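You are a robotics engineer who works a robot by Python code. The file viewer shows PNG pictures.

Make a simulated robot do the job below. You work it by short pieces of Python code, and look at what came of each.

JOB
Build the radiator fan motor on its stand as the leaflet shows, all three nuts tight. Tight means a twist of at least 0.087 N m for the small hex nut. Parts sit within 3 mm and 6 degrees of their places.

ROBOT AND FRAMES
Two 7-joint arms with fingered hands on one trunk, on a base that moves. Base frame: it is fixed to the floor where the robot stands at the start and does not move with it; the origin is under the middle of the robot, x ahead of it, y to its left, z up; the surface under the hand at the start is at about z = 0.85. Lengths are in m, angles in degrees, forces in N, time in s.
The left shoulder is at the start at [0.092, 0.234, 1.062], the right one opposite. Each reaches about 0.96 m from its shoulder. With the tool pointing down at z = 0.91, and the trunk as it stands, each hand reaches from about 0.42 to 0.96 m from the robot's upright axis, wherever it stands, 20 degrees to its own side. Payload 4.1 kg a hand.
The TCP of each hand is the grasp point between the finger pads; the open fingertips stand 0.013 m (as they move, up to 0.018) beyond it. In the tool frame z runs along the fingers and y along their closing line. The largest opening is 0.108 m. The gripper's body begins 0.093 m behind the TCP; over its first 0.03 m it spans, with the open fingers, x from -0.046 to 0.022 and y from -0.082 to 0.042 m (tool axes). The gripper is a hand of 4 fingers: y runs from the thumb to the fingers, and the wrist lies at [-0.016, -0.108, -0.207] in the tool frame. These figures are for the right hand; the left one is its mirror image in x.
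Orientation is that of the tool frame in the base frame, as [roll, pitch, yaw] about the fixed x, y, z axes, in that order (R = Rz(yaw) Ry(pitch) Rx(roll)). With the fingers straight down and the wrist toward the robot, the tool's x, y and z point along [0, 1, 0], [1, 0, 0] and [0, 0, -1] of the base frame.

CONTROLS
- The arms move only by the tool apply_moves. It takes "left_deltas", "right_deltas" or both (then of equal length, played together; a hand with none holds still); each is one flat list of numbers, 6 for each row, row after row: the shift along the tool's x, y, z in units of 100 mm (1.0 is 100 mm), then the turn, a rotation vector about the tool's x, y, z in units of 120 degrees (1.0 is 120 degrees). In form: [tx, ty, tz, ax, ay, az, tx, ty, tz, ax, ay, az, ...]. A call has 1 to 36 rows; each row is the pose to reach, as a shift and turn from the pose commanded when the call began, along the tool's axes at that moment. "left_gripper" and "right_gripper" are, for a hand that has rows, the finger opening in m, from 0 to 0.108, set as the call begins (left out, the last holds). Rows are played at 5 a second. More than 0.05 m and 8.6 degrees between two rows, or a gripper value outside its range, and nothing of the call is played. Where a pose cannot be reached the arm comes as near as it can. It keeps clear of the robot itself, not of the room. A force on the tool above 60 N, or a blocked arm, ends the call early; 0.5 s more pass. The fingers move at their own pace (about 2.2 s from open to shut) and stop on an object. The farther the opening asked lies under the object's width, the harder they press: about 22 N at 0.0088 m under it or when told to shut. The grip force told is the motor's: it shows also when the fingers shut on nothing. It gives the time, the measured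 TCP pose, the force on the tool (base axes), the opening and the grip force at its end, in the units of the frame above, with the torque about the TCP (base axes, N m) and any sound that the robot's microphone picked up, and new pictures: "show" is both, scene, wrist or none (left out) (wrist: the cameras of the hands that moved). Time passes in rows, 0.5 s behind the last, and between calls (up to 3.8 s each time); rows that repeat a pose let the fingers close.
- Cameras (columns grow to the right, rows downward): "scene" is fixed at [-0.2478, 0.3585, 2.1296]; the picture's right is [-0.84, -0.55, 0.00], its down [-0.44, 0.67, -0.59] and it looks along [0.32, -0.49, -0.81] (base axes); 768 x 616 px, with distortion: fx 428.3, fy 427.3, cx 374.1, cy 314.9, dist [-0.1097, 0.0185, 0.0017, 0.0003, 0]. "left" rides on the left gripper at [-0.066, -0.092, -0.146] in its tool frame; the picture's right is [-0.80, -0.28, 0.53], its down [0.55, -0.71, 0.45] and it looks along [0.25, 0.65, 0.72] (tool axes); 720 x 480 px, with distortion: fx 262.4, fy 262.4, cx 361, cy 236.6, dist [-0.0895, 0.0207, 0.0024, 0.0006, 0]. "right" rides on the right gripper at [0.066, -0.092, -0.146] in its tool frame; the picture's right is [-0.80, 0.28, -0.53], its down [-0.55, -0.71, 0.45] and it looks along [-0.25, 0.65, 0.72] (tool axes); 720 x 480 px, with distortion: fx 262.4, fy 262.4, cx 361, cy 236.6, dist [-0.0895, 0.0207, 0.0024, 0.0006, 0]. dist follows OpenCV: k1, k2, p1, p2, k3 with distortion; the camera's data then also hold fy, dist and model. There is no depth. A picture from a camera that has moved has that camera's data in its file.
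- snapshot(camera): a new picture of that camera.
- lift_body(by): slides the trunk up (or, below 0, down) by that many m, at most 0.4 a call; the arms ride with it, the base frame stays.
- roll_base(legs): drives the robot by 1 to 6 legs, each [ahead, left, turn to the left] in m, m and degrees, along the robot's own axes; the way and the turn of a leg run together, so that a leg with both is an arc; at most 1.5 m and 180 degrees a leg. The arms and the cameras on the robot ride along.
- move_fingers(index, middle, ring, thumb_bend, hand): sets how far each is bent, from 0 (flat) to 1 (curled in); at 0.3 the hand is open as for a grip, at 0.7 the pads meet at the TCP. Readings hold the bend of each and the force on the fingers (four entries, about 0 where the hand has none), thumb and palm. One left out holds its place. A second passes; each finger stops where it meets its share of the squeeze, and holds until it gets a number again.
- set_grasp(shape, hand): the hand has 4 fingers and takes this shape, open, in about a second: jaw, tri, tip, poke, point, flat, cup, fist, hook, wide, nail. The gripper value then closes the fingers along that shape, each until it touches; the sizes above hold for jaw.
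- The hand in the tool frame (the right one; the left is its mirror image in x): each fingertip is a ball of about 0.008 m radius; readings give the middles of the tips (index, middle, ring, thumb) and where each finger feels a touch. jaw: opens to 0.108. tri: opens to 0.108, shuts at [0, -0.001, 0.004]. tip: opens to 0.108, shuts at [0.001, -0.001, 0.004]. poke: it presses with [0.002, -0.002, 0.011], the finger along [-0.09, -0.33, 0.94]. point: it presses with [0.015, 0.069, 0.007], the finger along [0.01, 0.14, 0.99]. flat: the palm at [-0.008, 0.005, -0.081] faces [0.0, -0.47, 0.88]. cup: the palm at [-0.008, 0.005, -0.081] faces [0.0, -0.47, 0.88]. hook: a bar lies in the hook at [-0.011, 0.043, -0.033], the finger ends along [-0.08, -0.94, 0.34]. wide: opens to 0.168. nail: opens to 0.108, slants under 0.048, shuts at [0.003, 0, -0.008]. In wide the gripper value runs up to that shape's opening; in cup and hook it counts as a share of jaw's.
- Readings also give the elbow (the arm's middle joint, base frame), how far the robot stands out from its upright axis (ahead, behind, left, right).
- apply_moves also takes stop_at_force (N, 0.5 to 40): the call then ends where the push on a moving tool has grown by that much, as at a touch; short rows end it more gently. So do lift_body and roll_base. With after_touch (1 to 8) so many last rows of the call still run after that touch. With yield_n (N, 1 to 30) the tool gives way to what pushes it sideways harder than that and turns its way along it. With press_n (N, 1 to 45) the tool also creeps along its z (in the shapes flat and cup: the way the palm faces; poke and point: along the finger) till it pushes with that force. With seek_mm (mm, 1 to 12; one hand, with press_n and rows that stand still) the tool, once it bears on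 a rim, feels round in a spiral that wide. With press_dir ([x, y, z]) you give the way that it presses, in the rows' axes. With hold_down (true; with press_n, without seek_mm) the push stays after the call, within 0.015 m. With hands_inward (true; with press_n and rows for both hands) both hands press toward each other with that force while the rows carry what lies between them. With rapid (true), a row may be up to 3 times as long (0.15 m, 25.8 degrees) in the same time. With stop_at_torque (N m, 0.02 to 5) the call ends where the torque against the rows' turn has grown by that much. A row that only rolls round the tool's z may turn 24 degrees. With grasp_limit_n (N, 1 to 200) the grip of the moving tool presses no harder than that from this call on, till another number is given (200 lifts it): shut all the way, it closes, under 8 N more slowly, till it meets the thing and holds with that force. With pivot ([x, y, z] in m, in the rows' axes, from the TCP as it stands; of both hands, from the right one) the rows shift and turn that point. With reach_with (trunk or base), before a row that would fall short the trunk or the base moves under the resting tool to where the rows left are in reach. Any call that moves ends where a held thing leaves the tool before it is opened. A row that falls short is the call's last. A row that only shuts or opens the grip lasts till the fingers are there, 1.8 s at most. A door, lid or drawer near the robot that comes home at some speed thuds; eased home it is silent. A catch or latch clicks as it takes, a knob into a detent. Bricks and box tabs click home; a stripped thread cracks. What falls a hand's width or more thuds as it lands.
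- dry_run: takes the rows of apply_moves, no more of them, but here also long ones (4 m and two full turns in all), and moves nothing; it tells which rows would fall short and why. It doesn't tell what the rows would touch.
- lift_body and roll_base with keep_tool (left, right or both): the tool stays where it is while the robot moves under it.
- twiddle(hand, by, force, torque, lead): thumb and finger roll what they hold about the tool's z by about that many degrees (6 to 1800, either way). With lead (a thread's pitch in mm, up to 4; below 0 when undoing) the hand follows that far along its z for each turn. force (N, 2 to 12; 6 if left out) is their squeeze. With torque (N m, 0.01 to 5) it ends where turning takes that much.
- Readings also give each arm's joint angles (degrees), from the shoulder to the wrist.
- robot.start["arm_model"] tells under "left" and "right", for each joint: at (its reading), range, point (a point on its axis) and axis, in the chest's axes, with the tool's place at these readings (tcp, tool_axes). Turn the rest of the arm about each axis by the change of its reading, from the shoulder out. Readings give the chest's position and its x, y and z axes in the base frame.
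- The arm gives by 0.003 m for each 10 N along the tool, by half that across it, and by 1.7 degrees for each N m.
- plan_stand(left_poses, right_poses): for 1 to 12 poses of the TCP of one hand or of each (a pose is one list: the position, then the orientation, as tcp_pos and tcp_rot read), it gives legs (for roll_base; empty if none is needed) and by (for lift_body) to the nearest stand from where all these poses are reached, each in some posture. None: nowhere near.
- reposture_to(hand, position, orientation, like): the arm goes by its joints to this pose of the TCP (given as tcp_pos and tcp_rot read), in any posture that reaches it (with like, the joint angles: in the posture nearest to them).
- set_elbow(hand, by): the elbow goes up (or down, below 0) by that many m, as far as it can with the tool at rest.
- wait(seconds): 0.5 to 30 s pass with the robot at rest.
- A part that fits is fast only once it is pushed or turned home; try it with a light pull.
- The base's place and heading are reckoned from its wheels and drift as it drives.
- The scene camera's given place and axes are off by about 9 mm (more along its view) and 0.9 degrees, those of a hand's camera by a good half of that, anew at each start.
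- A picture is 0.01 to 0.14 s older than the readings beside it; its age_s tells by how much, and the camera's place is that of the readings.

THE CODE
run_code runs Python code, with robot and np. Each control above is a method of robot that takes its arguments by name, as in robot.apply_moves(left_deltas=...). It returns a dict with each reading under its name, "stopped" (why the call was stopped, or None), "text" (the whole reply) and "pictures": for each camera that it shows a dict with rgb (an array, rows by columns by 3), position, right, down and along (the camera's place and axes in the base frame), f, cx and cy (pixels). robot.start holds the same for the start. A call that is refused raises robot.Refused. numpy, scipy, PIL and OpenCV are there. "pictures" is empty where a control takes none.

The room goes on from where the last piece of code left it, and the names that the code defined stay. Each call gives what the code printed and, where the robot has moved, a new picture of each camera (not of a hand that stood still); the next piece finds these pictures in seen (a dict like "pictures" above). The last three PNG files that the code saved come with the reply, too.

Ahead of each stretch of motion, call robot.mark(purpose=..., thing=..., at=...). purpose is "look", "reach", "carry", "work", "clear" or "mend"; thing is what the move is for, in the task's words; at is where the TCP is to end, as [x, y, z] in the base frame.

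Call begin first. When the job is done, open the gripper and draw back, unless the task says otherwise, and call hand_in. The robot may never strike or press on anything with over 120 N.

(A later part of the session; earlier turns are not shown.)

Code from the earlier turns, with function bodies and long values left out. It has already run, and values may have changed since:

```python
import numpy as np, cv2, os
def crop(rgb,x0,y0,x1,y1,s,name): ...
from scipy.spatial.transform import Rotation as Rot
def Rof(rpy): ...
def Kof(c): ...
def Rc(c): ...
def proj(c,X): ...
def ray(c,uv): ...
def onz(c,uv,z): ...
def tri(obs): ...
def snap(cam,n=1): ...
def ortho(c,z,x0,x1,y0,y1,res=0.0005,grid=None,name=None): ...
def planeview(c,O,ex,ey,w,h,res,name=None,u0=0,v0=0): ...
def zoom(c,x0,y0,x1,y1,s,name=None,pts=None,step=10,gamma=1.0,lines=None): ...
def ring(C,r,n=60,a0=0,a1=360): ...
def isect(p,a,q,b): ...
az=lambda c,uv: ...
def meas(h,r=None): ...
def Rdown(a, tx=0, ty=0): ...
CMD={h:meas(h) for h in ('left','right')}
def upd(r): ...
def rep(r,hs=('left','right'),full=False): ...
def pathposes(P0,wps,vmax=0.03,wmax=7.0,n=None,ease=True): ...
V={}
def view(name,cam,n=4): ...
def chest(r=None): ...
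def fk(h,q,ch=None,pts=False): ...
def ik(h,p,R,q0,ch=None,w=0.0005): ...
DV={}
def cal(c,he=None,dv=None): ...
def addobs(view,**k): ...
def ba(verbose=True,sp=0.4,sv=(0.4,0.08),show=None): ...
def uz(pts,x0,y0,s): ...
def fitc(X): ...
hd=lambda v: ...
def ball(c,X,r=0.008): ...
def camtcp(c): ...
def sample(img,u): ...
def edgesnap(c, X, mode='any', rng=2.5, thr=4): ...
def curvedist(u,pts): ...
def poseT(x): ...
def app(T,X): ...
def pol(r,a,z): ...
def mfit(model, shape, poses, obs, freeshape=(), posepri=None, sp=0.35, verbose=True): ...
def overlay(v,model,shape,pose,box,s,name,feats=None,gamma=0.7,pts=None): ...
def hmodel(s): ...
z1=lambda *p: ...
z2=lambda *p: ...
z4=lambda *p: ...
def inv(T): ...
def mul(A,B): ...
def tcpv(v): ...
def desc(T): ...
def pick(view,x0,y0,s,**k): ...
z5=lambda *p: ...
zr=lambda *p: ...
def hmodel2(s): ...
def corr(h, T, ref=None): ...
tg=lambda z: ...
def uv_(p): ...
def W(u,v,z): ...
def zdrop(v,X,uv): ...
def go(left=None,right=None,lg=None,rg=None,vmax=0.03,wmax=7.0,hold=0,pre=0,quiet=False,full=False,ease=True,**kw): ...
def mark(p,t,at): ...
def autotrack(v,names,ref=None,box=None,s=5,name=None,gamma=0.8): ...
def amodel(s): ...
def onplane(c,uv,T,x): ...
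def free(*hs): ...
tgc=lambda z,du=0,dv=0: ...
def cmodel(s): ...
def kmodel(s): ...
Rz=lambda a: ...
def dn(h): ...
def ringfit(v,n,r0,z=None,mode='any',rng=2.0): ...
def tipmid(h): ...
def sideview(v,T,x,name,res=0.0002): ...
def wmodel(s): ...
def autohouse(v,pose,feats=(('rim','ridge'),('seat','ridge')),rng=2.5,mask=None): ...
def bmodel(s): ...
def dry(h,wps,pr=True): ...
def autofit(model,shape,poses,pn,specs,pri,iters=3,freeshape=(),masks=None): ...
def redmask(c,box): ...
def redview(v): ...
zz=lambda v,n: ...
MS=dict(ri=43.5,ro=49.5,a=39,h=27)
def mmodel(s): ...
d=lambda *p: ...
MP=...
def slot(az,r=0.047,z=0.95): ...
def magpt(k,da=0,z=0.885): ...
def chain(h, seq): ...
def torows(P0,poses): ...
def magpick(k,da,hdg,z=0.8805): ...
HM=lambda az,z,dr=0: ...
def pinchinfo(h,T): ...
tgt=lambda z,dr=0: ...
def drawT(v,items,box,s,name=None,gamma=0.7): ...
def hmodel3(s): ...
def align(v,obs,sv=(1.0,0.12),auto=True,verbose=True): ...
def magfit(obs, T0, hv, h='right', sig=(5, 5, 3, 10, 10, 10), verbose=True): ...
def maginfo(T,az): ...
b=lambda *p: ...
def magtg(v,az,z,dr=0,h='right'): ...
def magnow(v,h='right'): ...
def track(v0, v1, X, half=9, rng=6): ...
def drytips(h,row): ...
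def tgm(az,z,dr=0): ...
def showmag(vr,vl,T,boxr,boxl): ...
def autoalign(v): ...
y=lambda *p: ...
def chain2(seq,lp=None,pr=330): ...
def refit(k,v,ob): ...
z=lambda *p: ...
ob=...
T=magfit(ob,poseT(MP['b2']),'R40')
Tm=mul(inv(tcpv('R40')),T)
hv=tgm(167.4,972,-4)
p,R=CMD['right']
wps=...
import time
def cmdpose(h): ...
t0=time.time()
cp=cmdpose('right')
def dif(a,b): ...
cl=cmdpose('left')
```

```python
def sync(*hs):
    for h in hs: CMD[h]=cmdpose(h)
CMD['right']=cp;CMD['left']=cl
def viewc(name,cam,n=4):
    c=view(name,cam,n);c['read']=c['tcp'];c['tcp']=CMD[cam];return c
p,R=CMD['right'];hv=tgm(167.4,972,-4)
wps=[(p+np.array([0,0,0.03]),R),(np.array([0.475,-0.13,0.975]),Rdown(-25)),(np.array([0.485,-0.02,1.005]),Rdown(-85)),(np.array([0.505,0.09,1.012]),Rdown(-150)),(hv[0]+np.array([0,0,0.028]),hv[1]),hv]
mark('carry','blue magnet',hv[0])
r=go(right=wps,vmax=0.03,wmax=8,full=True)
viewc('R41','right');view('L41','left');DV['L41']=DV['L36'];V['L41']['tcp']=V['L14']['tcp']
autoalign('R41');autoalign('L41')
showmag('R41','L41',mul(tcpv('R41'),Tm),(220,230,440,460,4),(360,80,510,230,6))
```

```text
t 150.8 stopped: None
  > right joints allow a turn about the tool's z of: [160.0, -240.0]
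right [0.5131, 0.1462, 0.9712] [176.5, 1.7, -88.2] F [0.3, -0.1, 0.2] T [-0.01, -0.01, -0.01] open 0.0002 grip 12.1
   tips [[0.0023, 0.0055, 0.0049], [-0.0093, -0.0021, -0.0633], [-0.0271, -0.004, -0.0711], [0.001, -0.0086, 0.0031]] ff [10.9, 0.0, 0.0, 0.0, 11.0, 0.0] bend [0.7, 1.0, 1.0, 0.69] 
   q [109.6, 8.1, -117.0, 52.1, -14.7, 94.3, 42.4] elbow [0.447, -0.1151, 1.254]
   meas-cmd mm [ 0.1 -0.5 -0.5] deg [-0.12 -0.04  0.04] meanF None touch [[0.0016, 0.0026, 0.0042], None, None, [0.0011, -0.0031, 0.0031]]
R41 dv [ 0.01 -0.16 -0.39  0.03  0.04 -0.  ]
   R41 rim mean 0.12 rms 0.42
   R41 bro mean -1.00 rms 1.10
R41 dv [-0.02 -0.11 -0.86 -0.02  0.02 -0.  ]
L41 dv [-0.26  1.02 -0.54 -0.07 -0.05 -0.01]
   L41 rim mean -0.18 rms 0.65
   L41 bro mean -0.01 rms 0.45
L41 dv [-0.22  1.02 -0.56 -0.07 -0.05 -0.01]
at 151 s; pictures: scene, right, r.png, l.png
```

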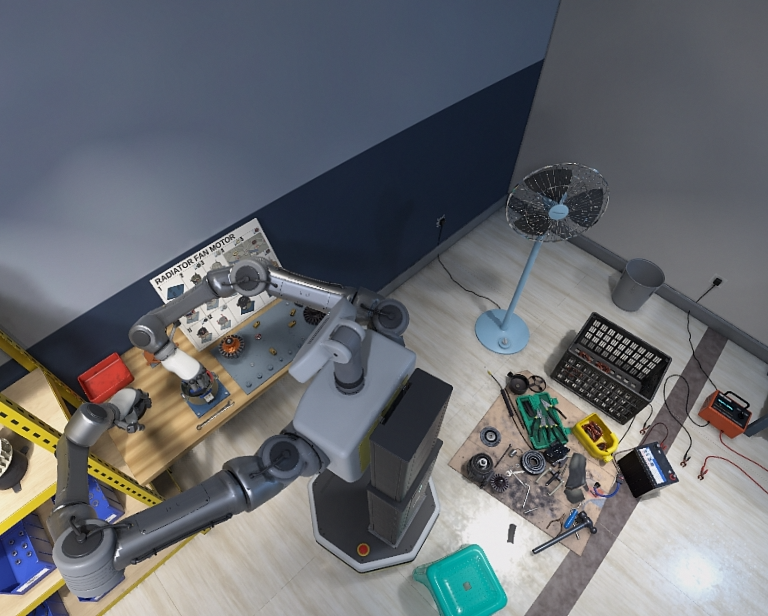

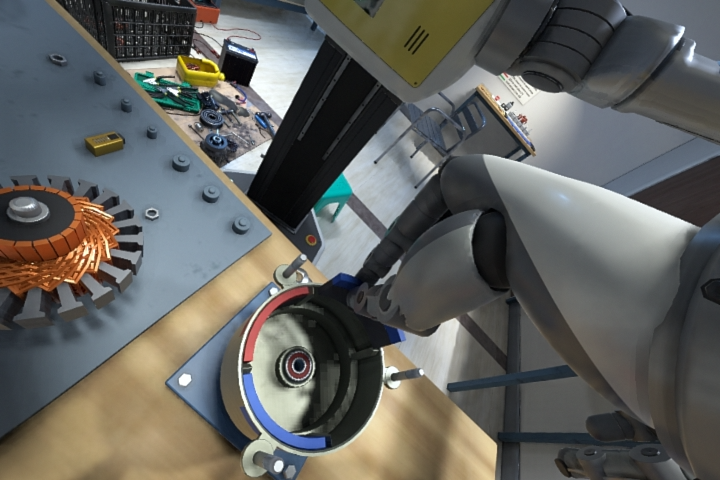

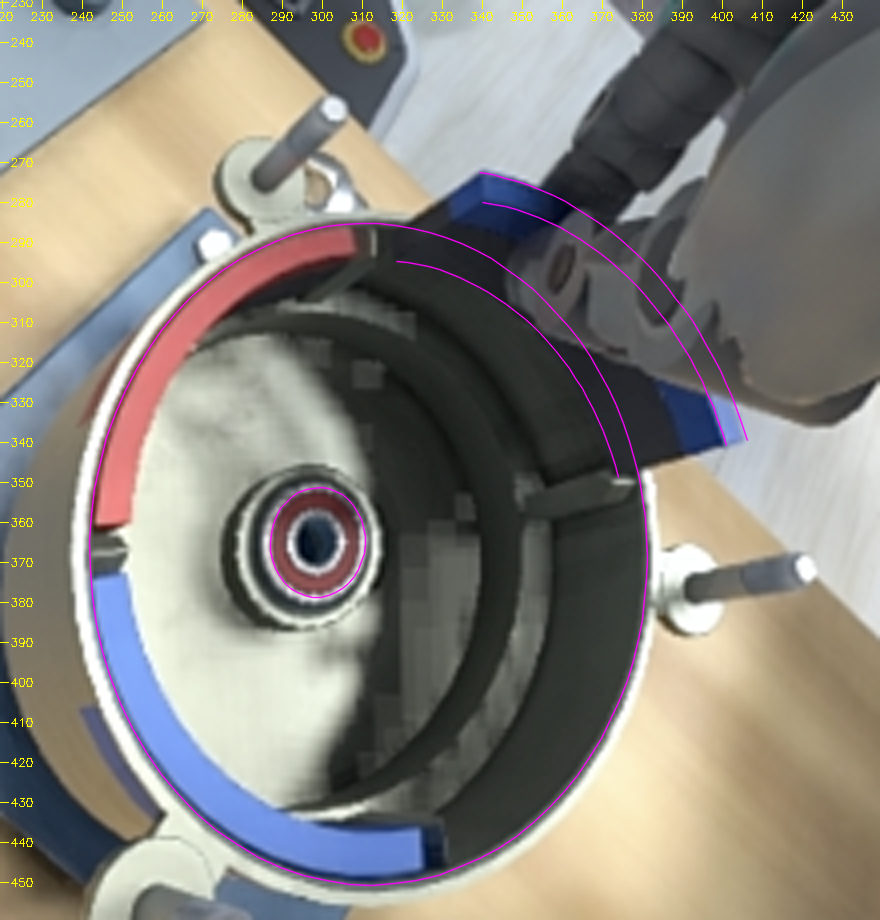

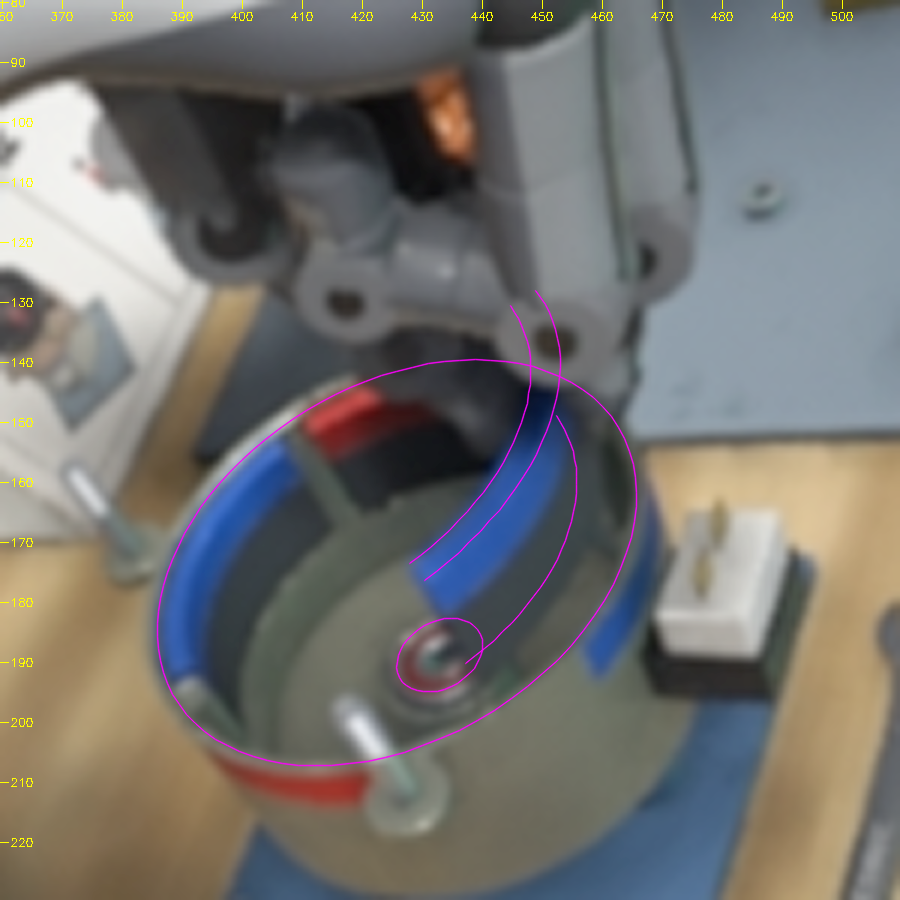

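```python
y=lambda *p:uz(p,360,80,6);z=lambda *p:uz(p,220,230,4)
ob=[('R41','oL',z((480,173))),('R41','oR',z((747,439))),('R41','iR',z((724,446))),('L41','iR',y((407,566))),('L41','oR',y((421,583))),('L41','i',y((430,548),(465,510),(500,465)))]
T0=mul(tcpv('R41'),Tm)
T=magfit(ob,T0,'R41',sig=(0.7,0.7,0.7,0.7,0.7,0.7));Tm=mul(inv(tcpv('R41')),T);maginfo(T,167.4)
wps=[magtg('R41',167.4,z_,dr) for z_,dr in ((968.5,-1.2),(962.5,-0.7),(949.5,-0.3))]
print(wps[-1][0])
```

```text
R41 oL [-0.1 -0.1]
   R41 oR [-0.2  0.5]
   R41 iR [0.4 0.1]
   L41 iR [ 0.2 -0.3]
   L41 oR [ 0.4 -0.4]
   L41 i mean -0.10 rms 0.21
   pinch r 47.3 ang 15.5 z -4.1
magnet [560.31 147.72 970.97  -0.1    0.22 167.3 ] +- [0.22 0.27 0.52 0.48 0.66 0.38]
   obL r 46.6 ang 43.8 z 942.0
   obR r 46.4 ang -43.7 z 941.8
   ibL r 41.5 ang 44.2 z 941.9
   ibR r 41.3 ang -44.1 z 941.8
   mid r 45.5
[0.5093 0.1476 0.95  ]
at 151 s; pictures: none, as the robot has not moved
```

```python
mark('carry','blue magnet',wps[-1][0])
r=go(right=wps,vmax=0.003,stop_at_force=3,full=True)
view('R42','right');view('L42','left');DV['L42']=DV['L41'];V['L42']['tcp']=V['L14']['tcp']
zoom(V['R42'],220,230,440,460,4,'a.png',gamma=0.7)
if not r['stopped']:
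    p,R=CMD['right'];tp=p+np.array([0,0,0.004])
    mark('clear','blue magnet',tp)
    r=go(right=[(tp,R)],rg=0.016,pre=2,full=True)
    viewc('R43','right');view('L43','left');DV['L43']=DV['L41'];V['L43']['tcp']=V['L14']['tcp']
    autoalign('R43')
    showmag('R43','L43',HM(167.4,936.7),(220,230,440,460,4),(360,80,510,230,6))
```

```text
t 153.0 stopped: stopped in row 8 (right hand): the force on the tool changed by as much as was asked; the commanded pose now lies on the row's line, as far along as the tool got
  > right joints allow a turn about the tool's z of: [160.0, -250.0]
  > stopped in row 8 (right hand): the force on the tool changed by as much as was asked; the commanded pose now lies on the row's line, as far along as the tool got
right [0.51, 0.149, 0.9574] [176.6, 1.9, -88.1] F [-0.2, 0.0, -0.7] T [-0.02, 0.03, 0.02] open 0.0002 grip 12.1
   tips [[0.0023, 0.0055, 0.0049], [-0.0093, -0.0021, -0.0633], [-0.0271, -0.004, -0.0711], [0.001, -0.0086, 0.0031]] ff [11.3, 0.0, 0.0, 0.0, 11.1, 0.1] bend [0.69, 1.0, 1.0, 0.69] 
   q [108.8, 7.9, -116.9, 53.1, -15.4, 92.5, 42.5] elbow [0.4503, -0.1136, 1.2474]
   meas-cmd mm [0. 0. 0.] deg [0. 0. 0.] meanF None touch [[0.0011, 0.0012, 0.0042], None, None, [0.0012, -0.0031, 0.0024]]
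at 153 s; pictures: scene, right, a.png
```

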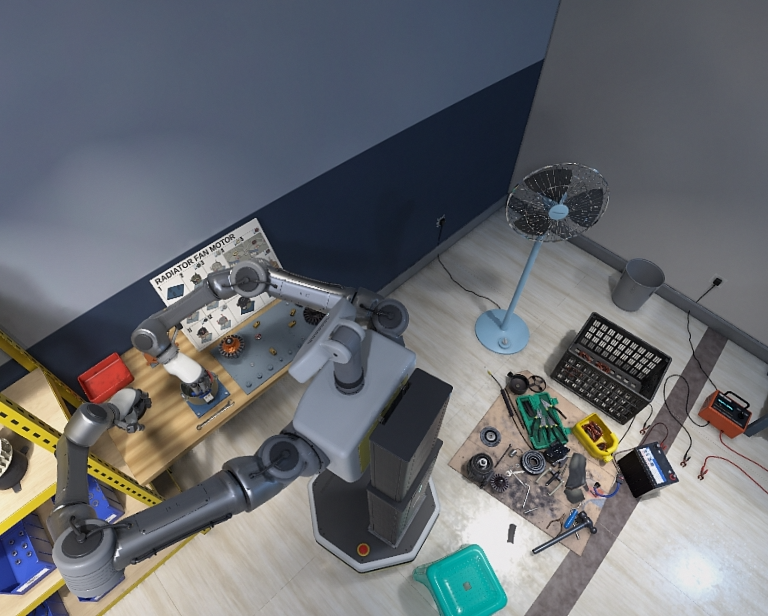

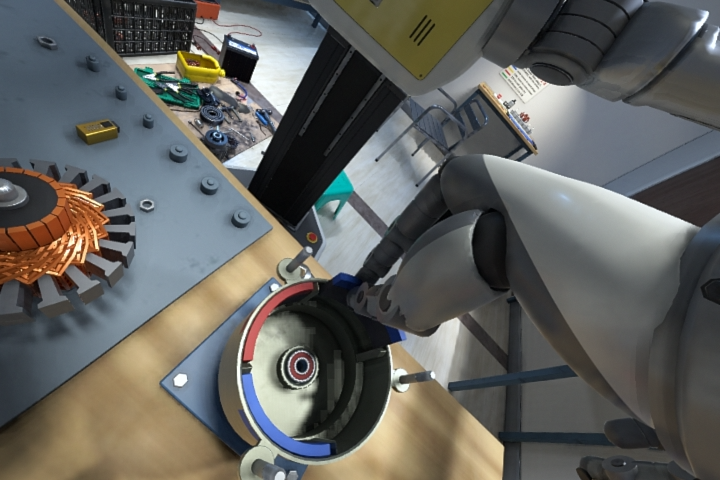

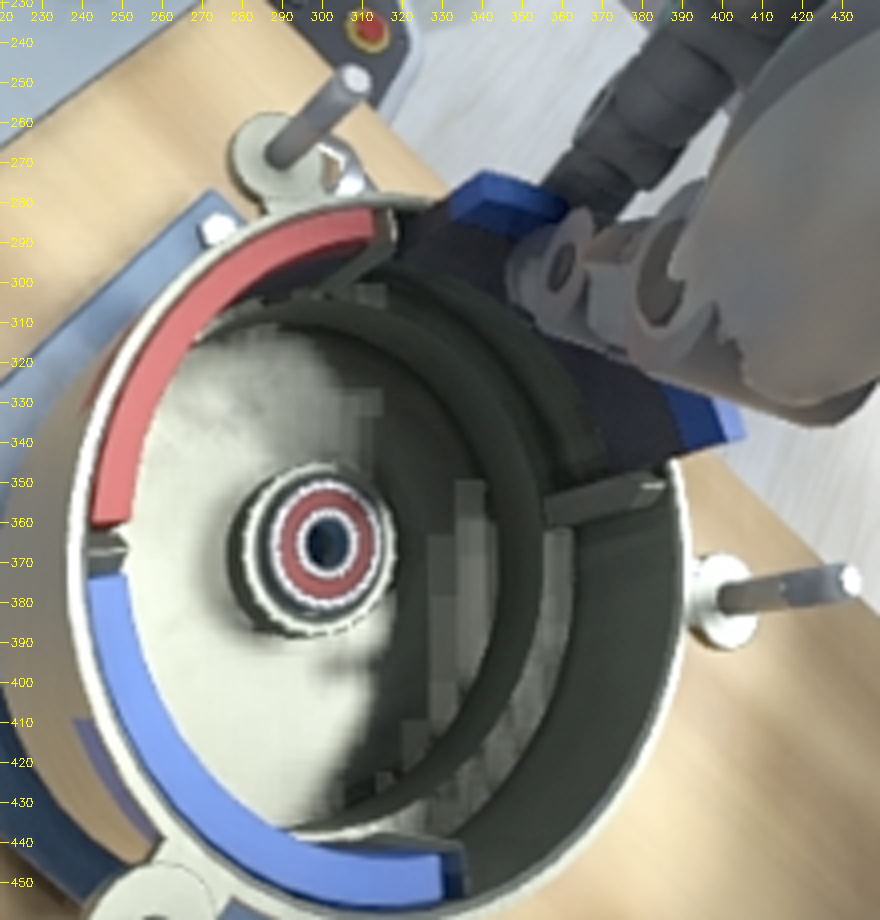

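```python
sync('right');print(CMD['right'][0])
mark('carry','blue magnet',wps[-1][0])
r=go(right=wps[-1:],vmax=0.003,stop_at_force=4,full=True)
view('R42','right')
zoom(V['R42'],220,230,440,460,4,'a.png',gamma=0.7)
if not r['stopped']:
    p,R=CMD['right'];tp=p+np.array([0,0,0.004])
    mark('clear','blue magnet',tp)
    r=go(right=[(tp,R)],rg=0.016,pre=2,full=True)
    viewc('R43','right');view('L43','left');DV['L43']=DV['L41'];V['L43']['tcp']=V['L14']['tcp']
    autoalign('R43')
    showmag('R43','L43',HM(167.4,936.7),(220,230,440,460,4),(360,80,510,230,6))
```

```text
[0.5096 0.1475 0.9586]
t 155.0 stopped: None
  > right joints allow a turn about the tool's z of: [160.0, -250.0]
right [0.5091, 0.1473, 0.9494] [176.7, 1.9, -88.1] F [-0.2, -0.4, -0.1] T [-0.01, -0.04, 0.0] open 0.0004 grip 11.9
   tips [[0.0023, 0.0055, 0.0049], [-0.0093, -0.0021, -0.0633], [-0.0271, -0.004, -0.0711], [0.001, -0.0086, 0.0031]] ff [10.9, 0.0, 0.0, 0.0, 10.6, 0.1] bend [0.69, 1.0, 1.0, 0.69] 
   q [108.2, 7.9, -116.9, 53.5, -15.8, 91.7, 42.4] elbow [0.4492, -0.1172, 1.2482]
   meas-cmd mm [-0.2 -0.3 -0.6] deg [-0.01 -0.02  0.04] meanF None touch [[0.0009, 0.0024, 0.004], None, None, [0.0006, -0.0034, 0.0032]]
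t 156.8 stopped: None
  > right joints allow a turn about the tool's z of: [160.0, -250.0]
right [0.5097, 0.1486, 0.955] [176.6, 1.9, -88.2] F [0.1, 0.8, 0.3] T [0.0, 0.03, 0.0] open 0.0157 grip 0.0
   tips [[-0.0002, 0.0158, 0.0055], [-0.0104, -0.0048, -0.0517], [-0.0281, -0.0088, -0.0599], [0.0006, -0.0174, 0.0026]] ff [0.0, 0.0, 0.0, 0.1, 0.0, 0.1] bend [0.63, 0.93, 0.95, 0.64] 
   q [108.5, 7.9, -116.8, 53.2, -15.7, 92.1, 42.5] elbow [0.4487, -0.115, 1.2461]
   meas-cmd mm [0.4 1.  1. ] deg [-0.01  0.08 -0.06] meanF None touch None
R43 dv [ 0.21  0.28 -0.19 -0.04  0.    0.  ]
   R43 rim mean 0.07 rms 0.31
   R43 bro mean -0.58 rms 0.85
R43 dv [ 0.19  0.26 -0.15 -0.03  0.02  0.  ]
at 157 s; pictures: scene, right, a.png, r.png, l.png
```

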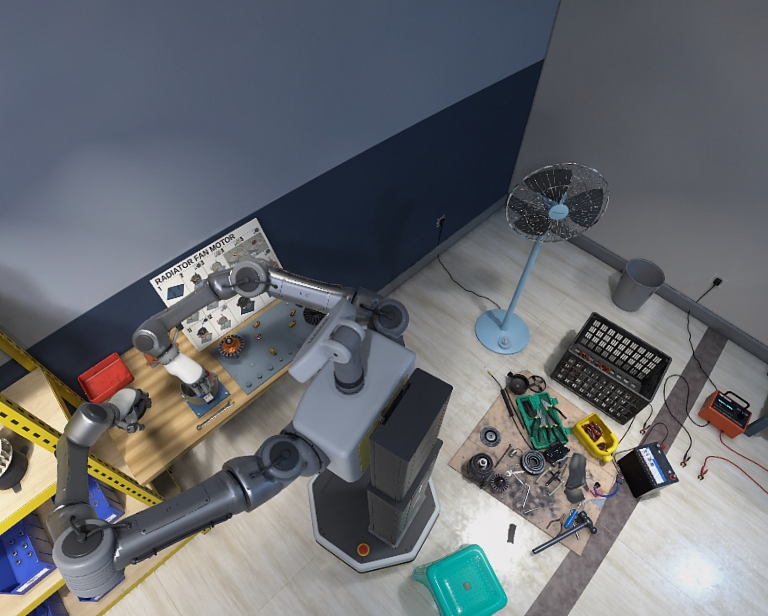

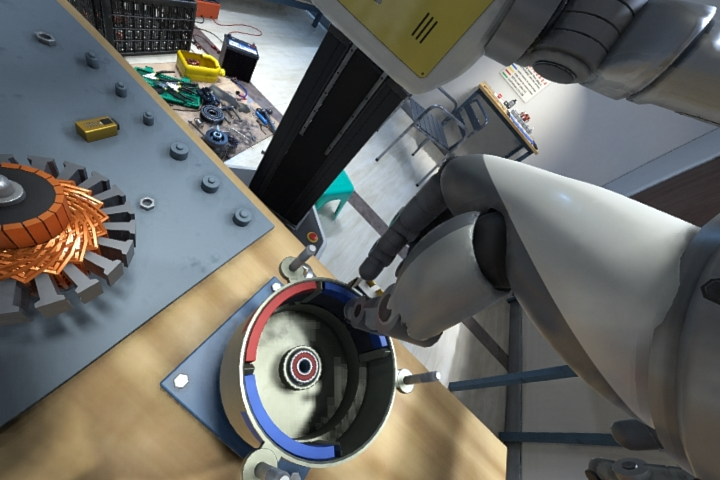

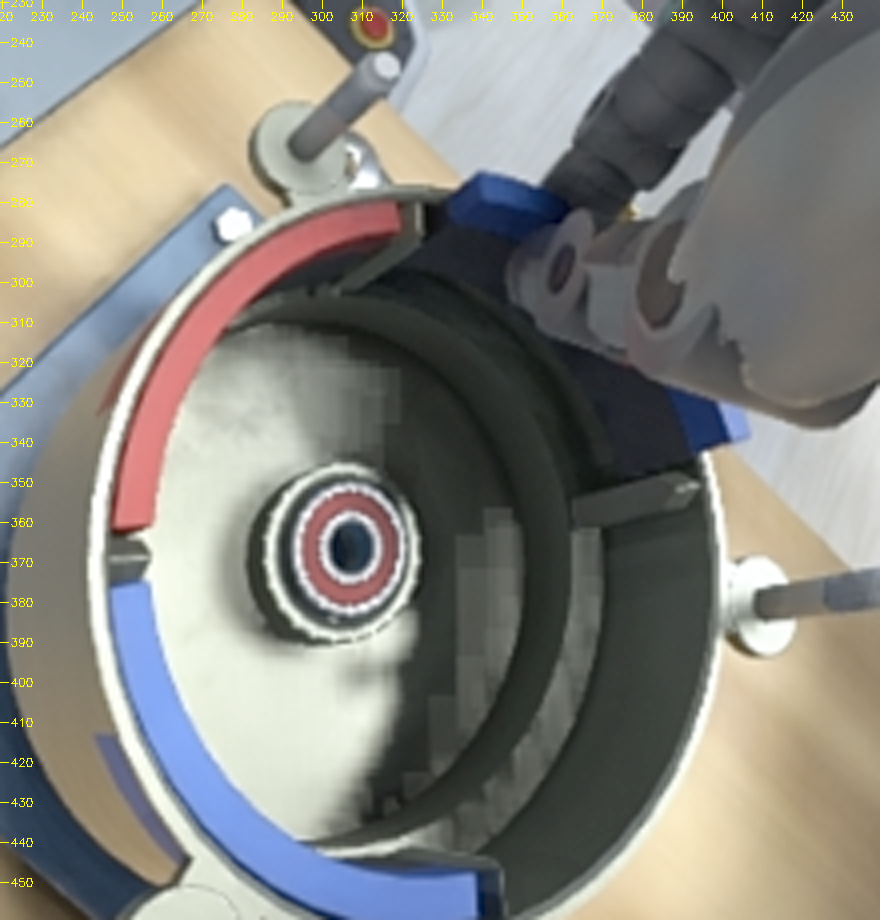

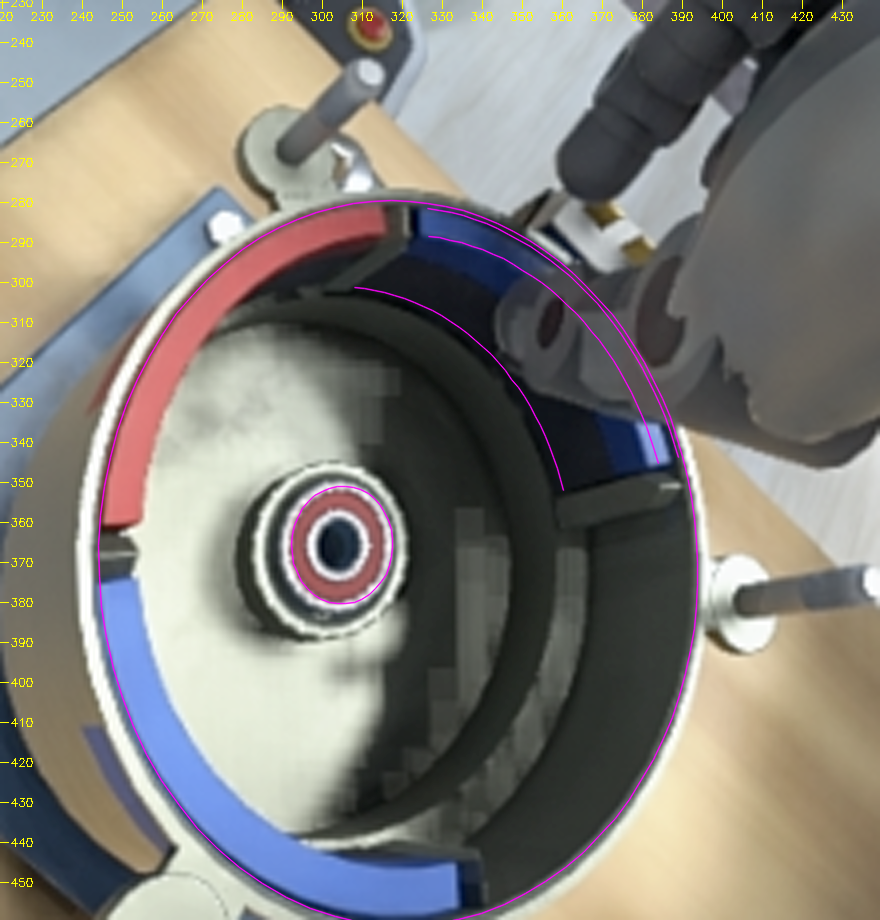

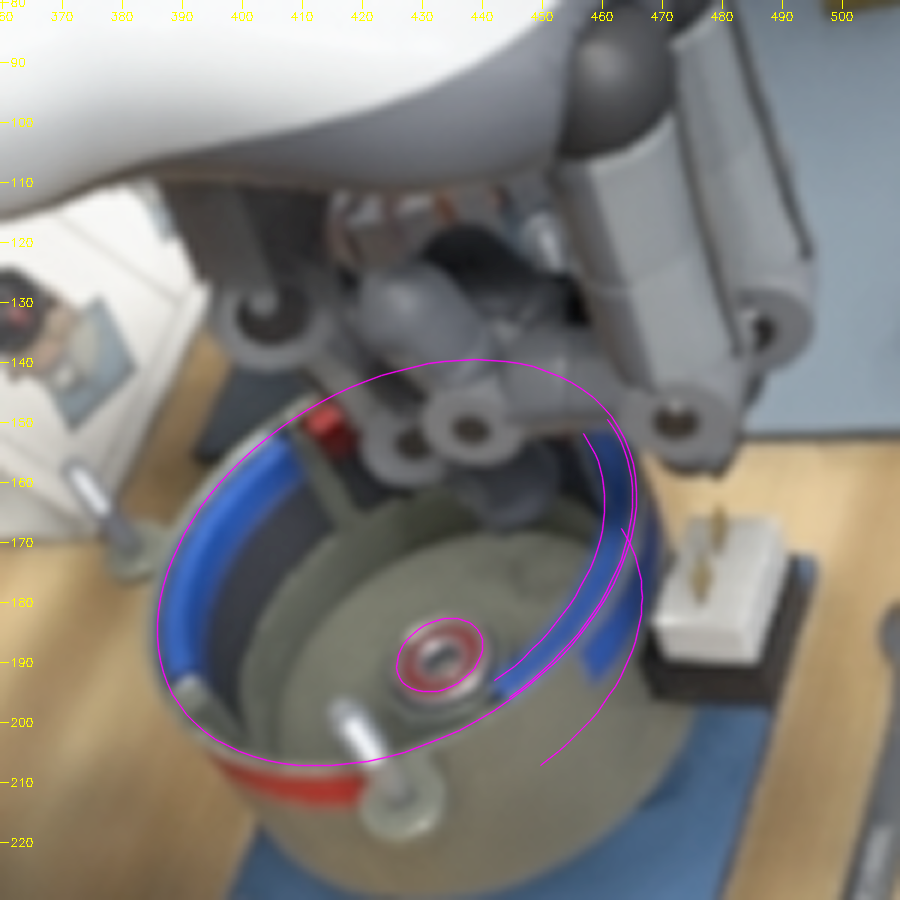

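```python
p,R=CMD['right'];pk,Rk=magpick('r2',0,74.0)
hv=pk+np.array([0,0,0.026])
wps=[(p+np.array([0,0,0.04]),Rdown(-183)),(np.array([0.505,-0.03,1.0]),Rdown(-222)),(np.array([0.53,-0.22,0.985]),Rdown(-268)),(hv+np.array([0,0.005,0.03]),Rk),(hv,Rk)]
dry('right',wps)
mark('reach','red magnet',hv)
r=go(right=wps,rg=0.024,vmax=0.035,wmax=8,full=True)
viewc('R44','right');view('L44','left');DV['L44']=DV['L41'];V['L44']['tcp']=V['L14']['tcp'];autoalign('L44')
c=cal('R44');M=mmodel(MS)
L=[proj(c,app(poseT(MP[k]),M[f]/1000)) for k in ('r2',) for f in ('i','o','ib')]
zoom(V['R44'],240,220,500,400,4,'r.png',lines=L,gamma=0.8);
c=cal('L44');zoom(V['L44'],375,125,485,225,9,'l.png',gamma=0.8,lines=[proj(c,app(HM(az,936.7),M[f]/1000)) for az in (167.4,-102.6,-12.6) for f in ('i',)]);
```

```text
every row is in reach
t 161.8 stopped: None
  > right joints allow a turn about the tool's z of: [30.0, -300.0]
right [0.5403, -0.3051, 0.9096] [-179.8, 0.0, 164.0] F [-0.7, 0.4, 0.6] T [0.03, -0.02, 0.04] open 0.0222 grip 0.1
   tips [[0.0003, 0.0195, 0.0041], [-0.0101, -0.0038, -0.0506], [-0.0281, -0.0088, -0.0599], [-0.0014, -0.021, 0.0031]] ff [0.0, 0.0, 0.0, 0.1, 0.0, 0.0] bend [0.61, 0.93, 0.95, 0.62] 
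   q [96.4, 84.4, -124.0, 103.5, -29.0, 35.8, 97.4] elbow [0.2641, -0.5602, 1.2729]
   meas-cmd mm [-1.9 -1.3 -0.4] deg [-0.19  0.06  0.  ] meanF None touch None
L44 dv [-0.56  0.4  -0.11 -0.11 -0.08 -0.02]
   L44 rim mean -0.21 rms 0.62
   L44 bro mean -0.09 rms 0.56
L44 dv [-0.6   0.3  -0.12 -0.1  -0.08 -0.02]
at 162 s; pictures: scene, right, r.png, l.png
```

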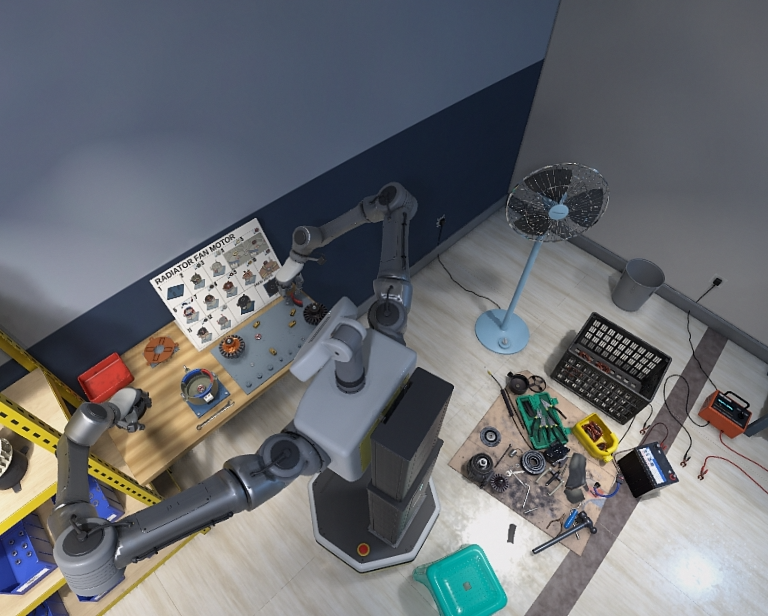

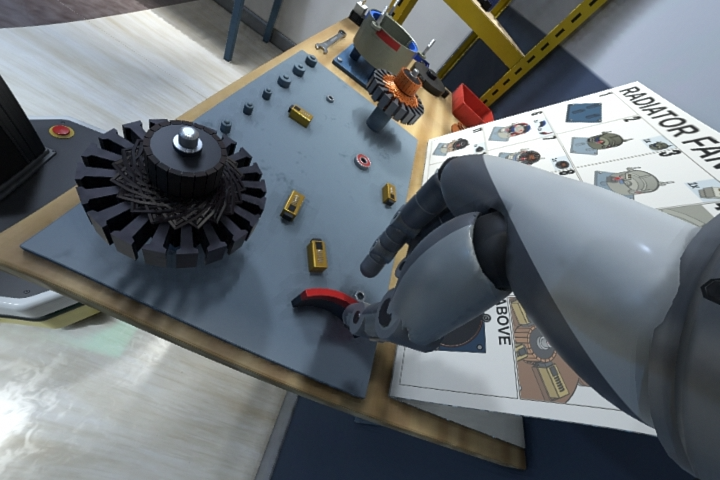

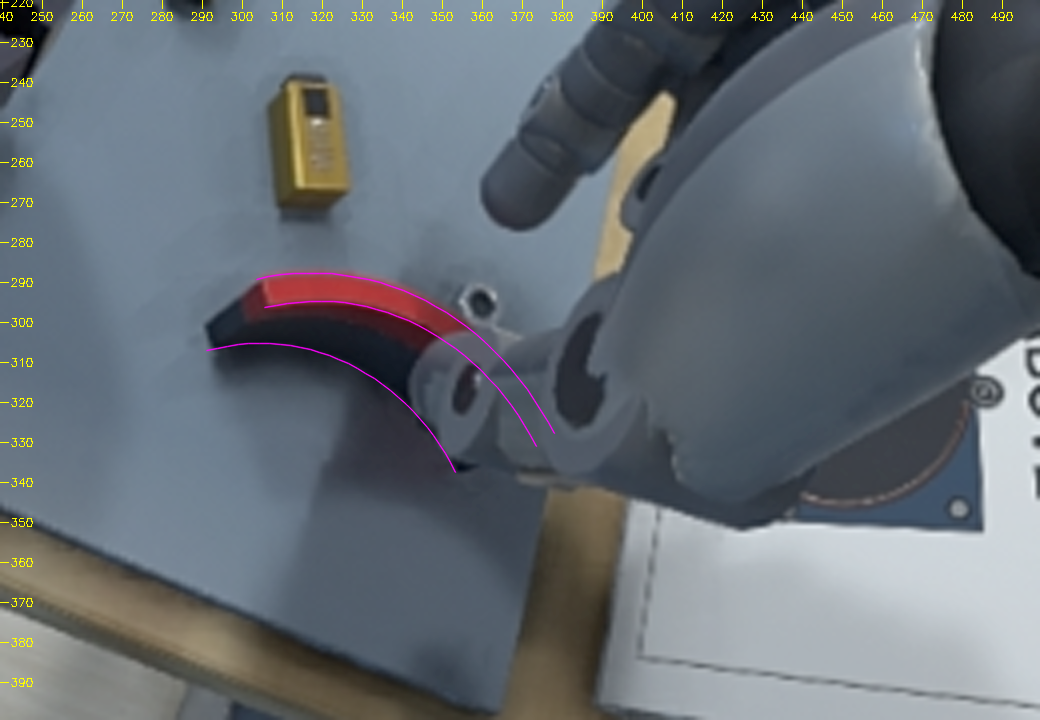

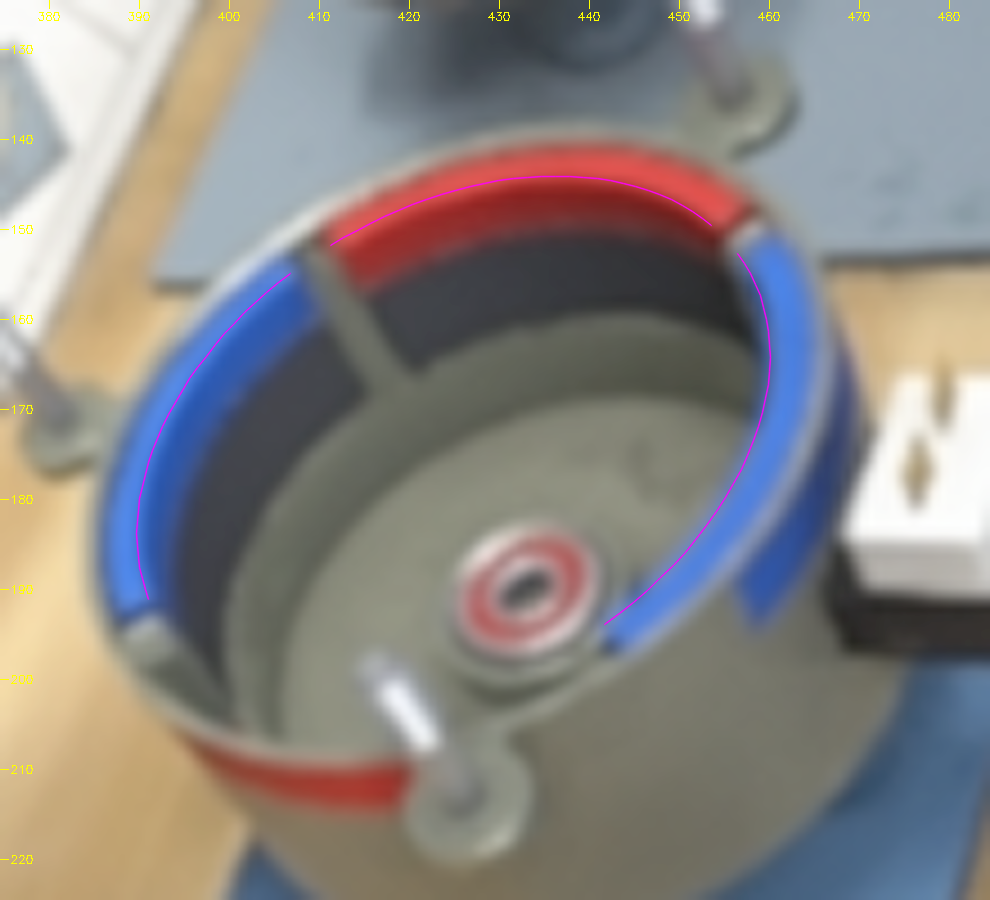

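```python
pk,Rk=magpick('r2',0,74.0,0.8808)
mark('reach','red magnet',pk)
r=go(right=[(pk,Rk)],vmax=0.012,quiet=True)
r=go(right=[(pk,Rk)],rg=0,grasp_limit_n=12,hold=3,full=True)
viewc('R45','right')
zoom(V['R45'],290,260,410,360,8,'r.png',gamma=0.6);
```

```text
t 165.1 stopped: None
  > right joints allow a turn about the tool's z of: [30.0, -310.0]
right [0.541, -0.3033, 0.8839] [-179.8, 0.0, 164.0] F [-0.6, -0.4, 0.2] T [0.03, -0.02, -0.03] open 0.0017 grip 11.9
   tips [[0.003, 0.0061, 0.0045], [-0.0085, -0.0029, -0.063], [-0.0264, -0.0062, -0.0699], [0.0014, -0.0087, 0.003]] ff [10.7, 0.0, 0.0, 0.0, 10.7, 0.0] bend [0.7, 1.0, 1.0, 0.69] 
   q [92.7, 83.1, -123.1, 103.1, -28.1, 33.3, 95.0] elbow [0.2731, -0.5598, 1.2597]
   meas-cmd mm [-1.2  0.5 -0.4] deg [-0.19  0.06  0.  ] meanF [0.17, 0.09, 0.15] touch [[0.0018, 0.001, 0.004], None, None, [0.0014, -0.0032, 0.003]]
at 165 s; pictures: scene, right, r.png
```

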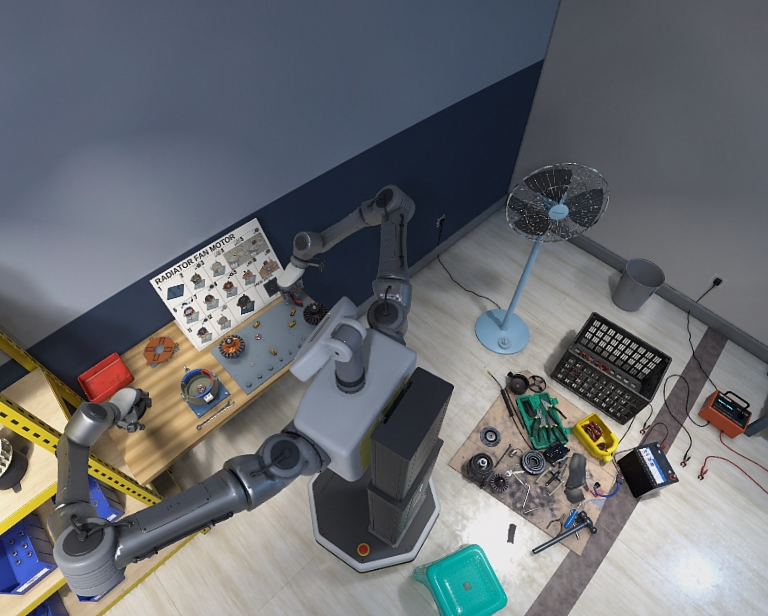

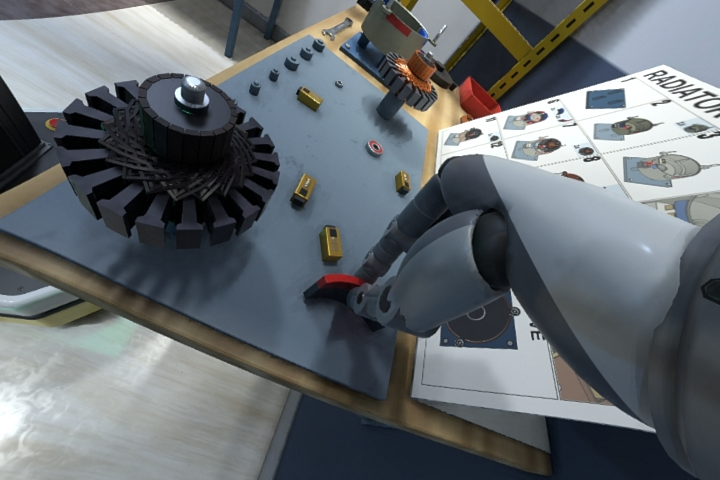

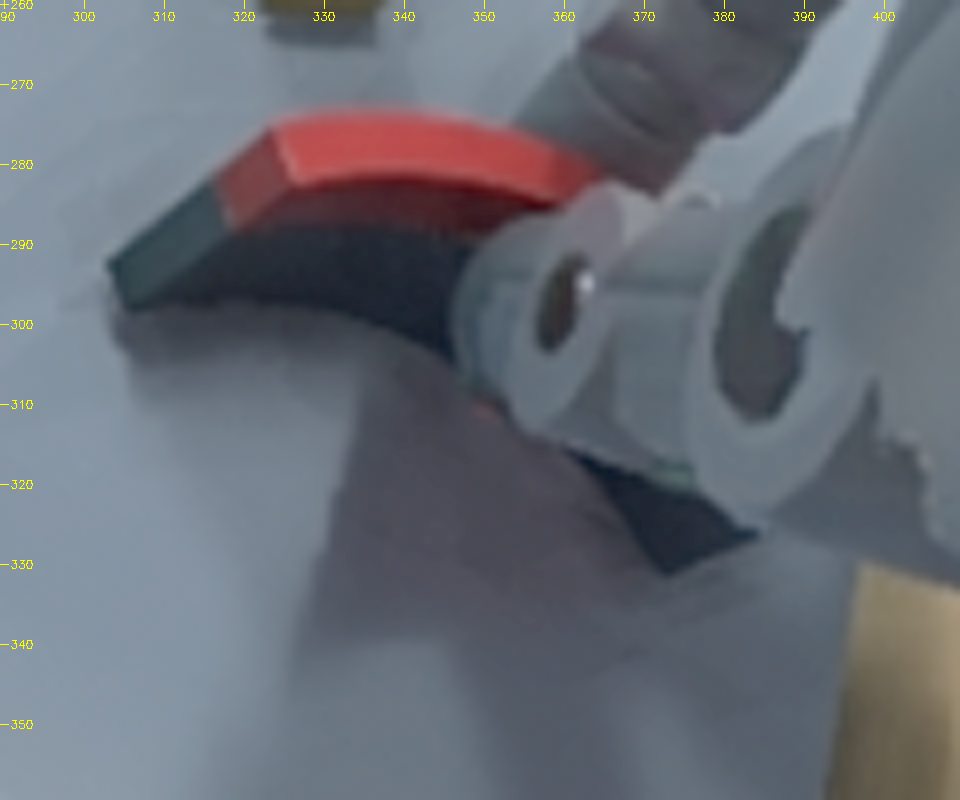

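```python
z=lambda *p:uz(p,290,260,8)
ob=[('R45','oL',z((273,125))),('R45','iL',z((297,185))),('R45','ibL',z((127,314))),('R45','obL',z((105,267))),('R45','ibR',z((665,577))),('R45','ib',z((200,302),(300,306),(380,325),(440,354),(600,490))),('R45','o',z((340,110),(420,110),(500,123),(580,152))),('R45','i',z((360,176),(450,178),(530,198)))]
T=magfit(ob,poseT(MP['r2']),'R45');Tm=mul(inv(tcpv('R45')),T)
hv=tgm(77.4,972,-4);print(hv[0],hd(hv[1][:,1]))
p,R=CMD['right']
wps=[(p+np.array([0,0,0.035]),R),(np.array([0.548,-0.2,0.985]),hv[1]),(np.array([0.56,-0.02,1.008]),hv[1]),(np.array([0.565,0.14,1.008]),hv[1]),(hv[0]+np.array([0,-0.004,0.015]),hv[1]),hv]
t=dry('right',wps)
if 'every row' in t:
    mark('carry','red magnet',hv[0])
    r=go(right=wps,vmax=0.032,full=True)
    viewc('R46','right');view('L46','left');DV['L46']=DV['L44'];V['L46']['tcp']=V['L14']['tcp']
    autoalign('R46')
    showmag('R46','L46',mul(tcpv('R46'),Tm),(220,230,440,460,4),(340,110,490,260,6))
```

```text
R45 oL [ 0.  -0.3]
   R45 iL [ 0.1 -0. ]
   R45 ibL [-0.2  0.4]
   R45 obL [-0.  -0.8]
   R45 ibR [-0.1 -0. ]
   R45 ib mean -0.03 rms 0.24
   R45 o mean 0.45 rms 0.46
   R45 i mean -0.37 rms 0.41
   pinch r 47.0 ang 0.6 z -6.7
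magnet [ 532.74 -349.91  891.81   -4.79    3.09   79.49] +- [0.37 0.37 0.66 0.37 0.35 0.36]
[0.5669 0.191  0.9689] 71.99031010171662
every row is in reach
t 170.8 stopped: None
  > right joints allow a turn about the tool's z of: [30.0, -120.0]
right [0.5666, 0.1905, 0.9689] [174.5, 1.5, 162.1] F [0.1, -0.3, -0.5] T [-0.06, 0.0, 0.01] open 0.0017 grip 12.1
   tips [[0.003, 0.0061, 0.0045], [-0.0086, -0.0013, -0.0633], [-0.0283, -0.0043, -0.0707], [0.0014, -0.0087, 0.003]] ff [10.8, 0.0, 0.0, 0.0, 10.8, 0.1] bend [0.7, 1.0, 1.0, 0.69] 
   q [118.5, 25.0, -123.0, 92.4, -13.4, 6.8, 135.4] elbow [0.4345, -0.2035, 1.3438]
   meas-cmd mm [-0.3 -0.5  0. ] deg [0.08 0.12 0.27] meanF None touch [[0.0021, 0.0012, 0.0037], None, None, [0.0015, -0.0042, 0.0031]]
R46 dv [-0.35 -0.48  0.8  -0.03 -0.1  -0.  ]
   R46 rim mean -0.01 rms 0.50
   R46 bro mean -0.76 rms 0.91
R46 dv [-0.47 -0.61  0.86 -0.02 -0.11 -0.  ]
at 171 s; pictures: scene, right, r.png, l.png
```

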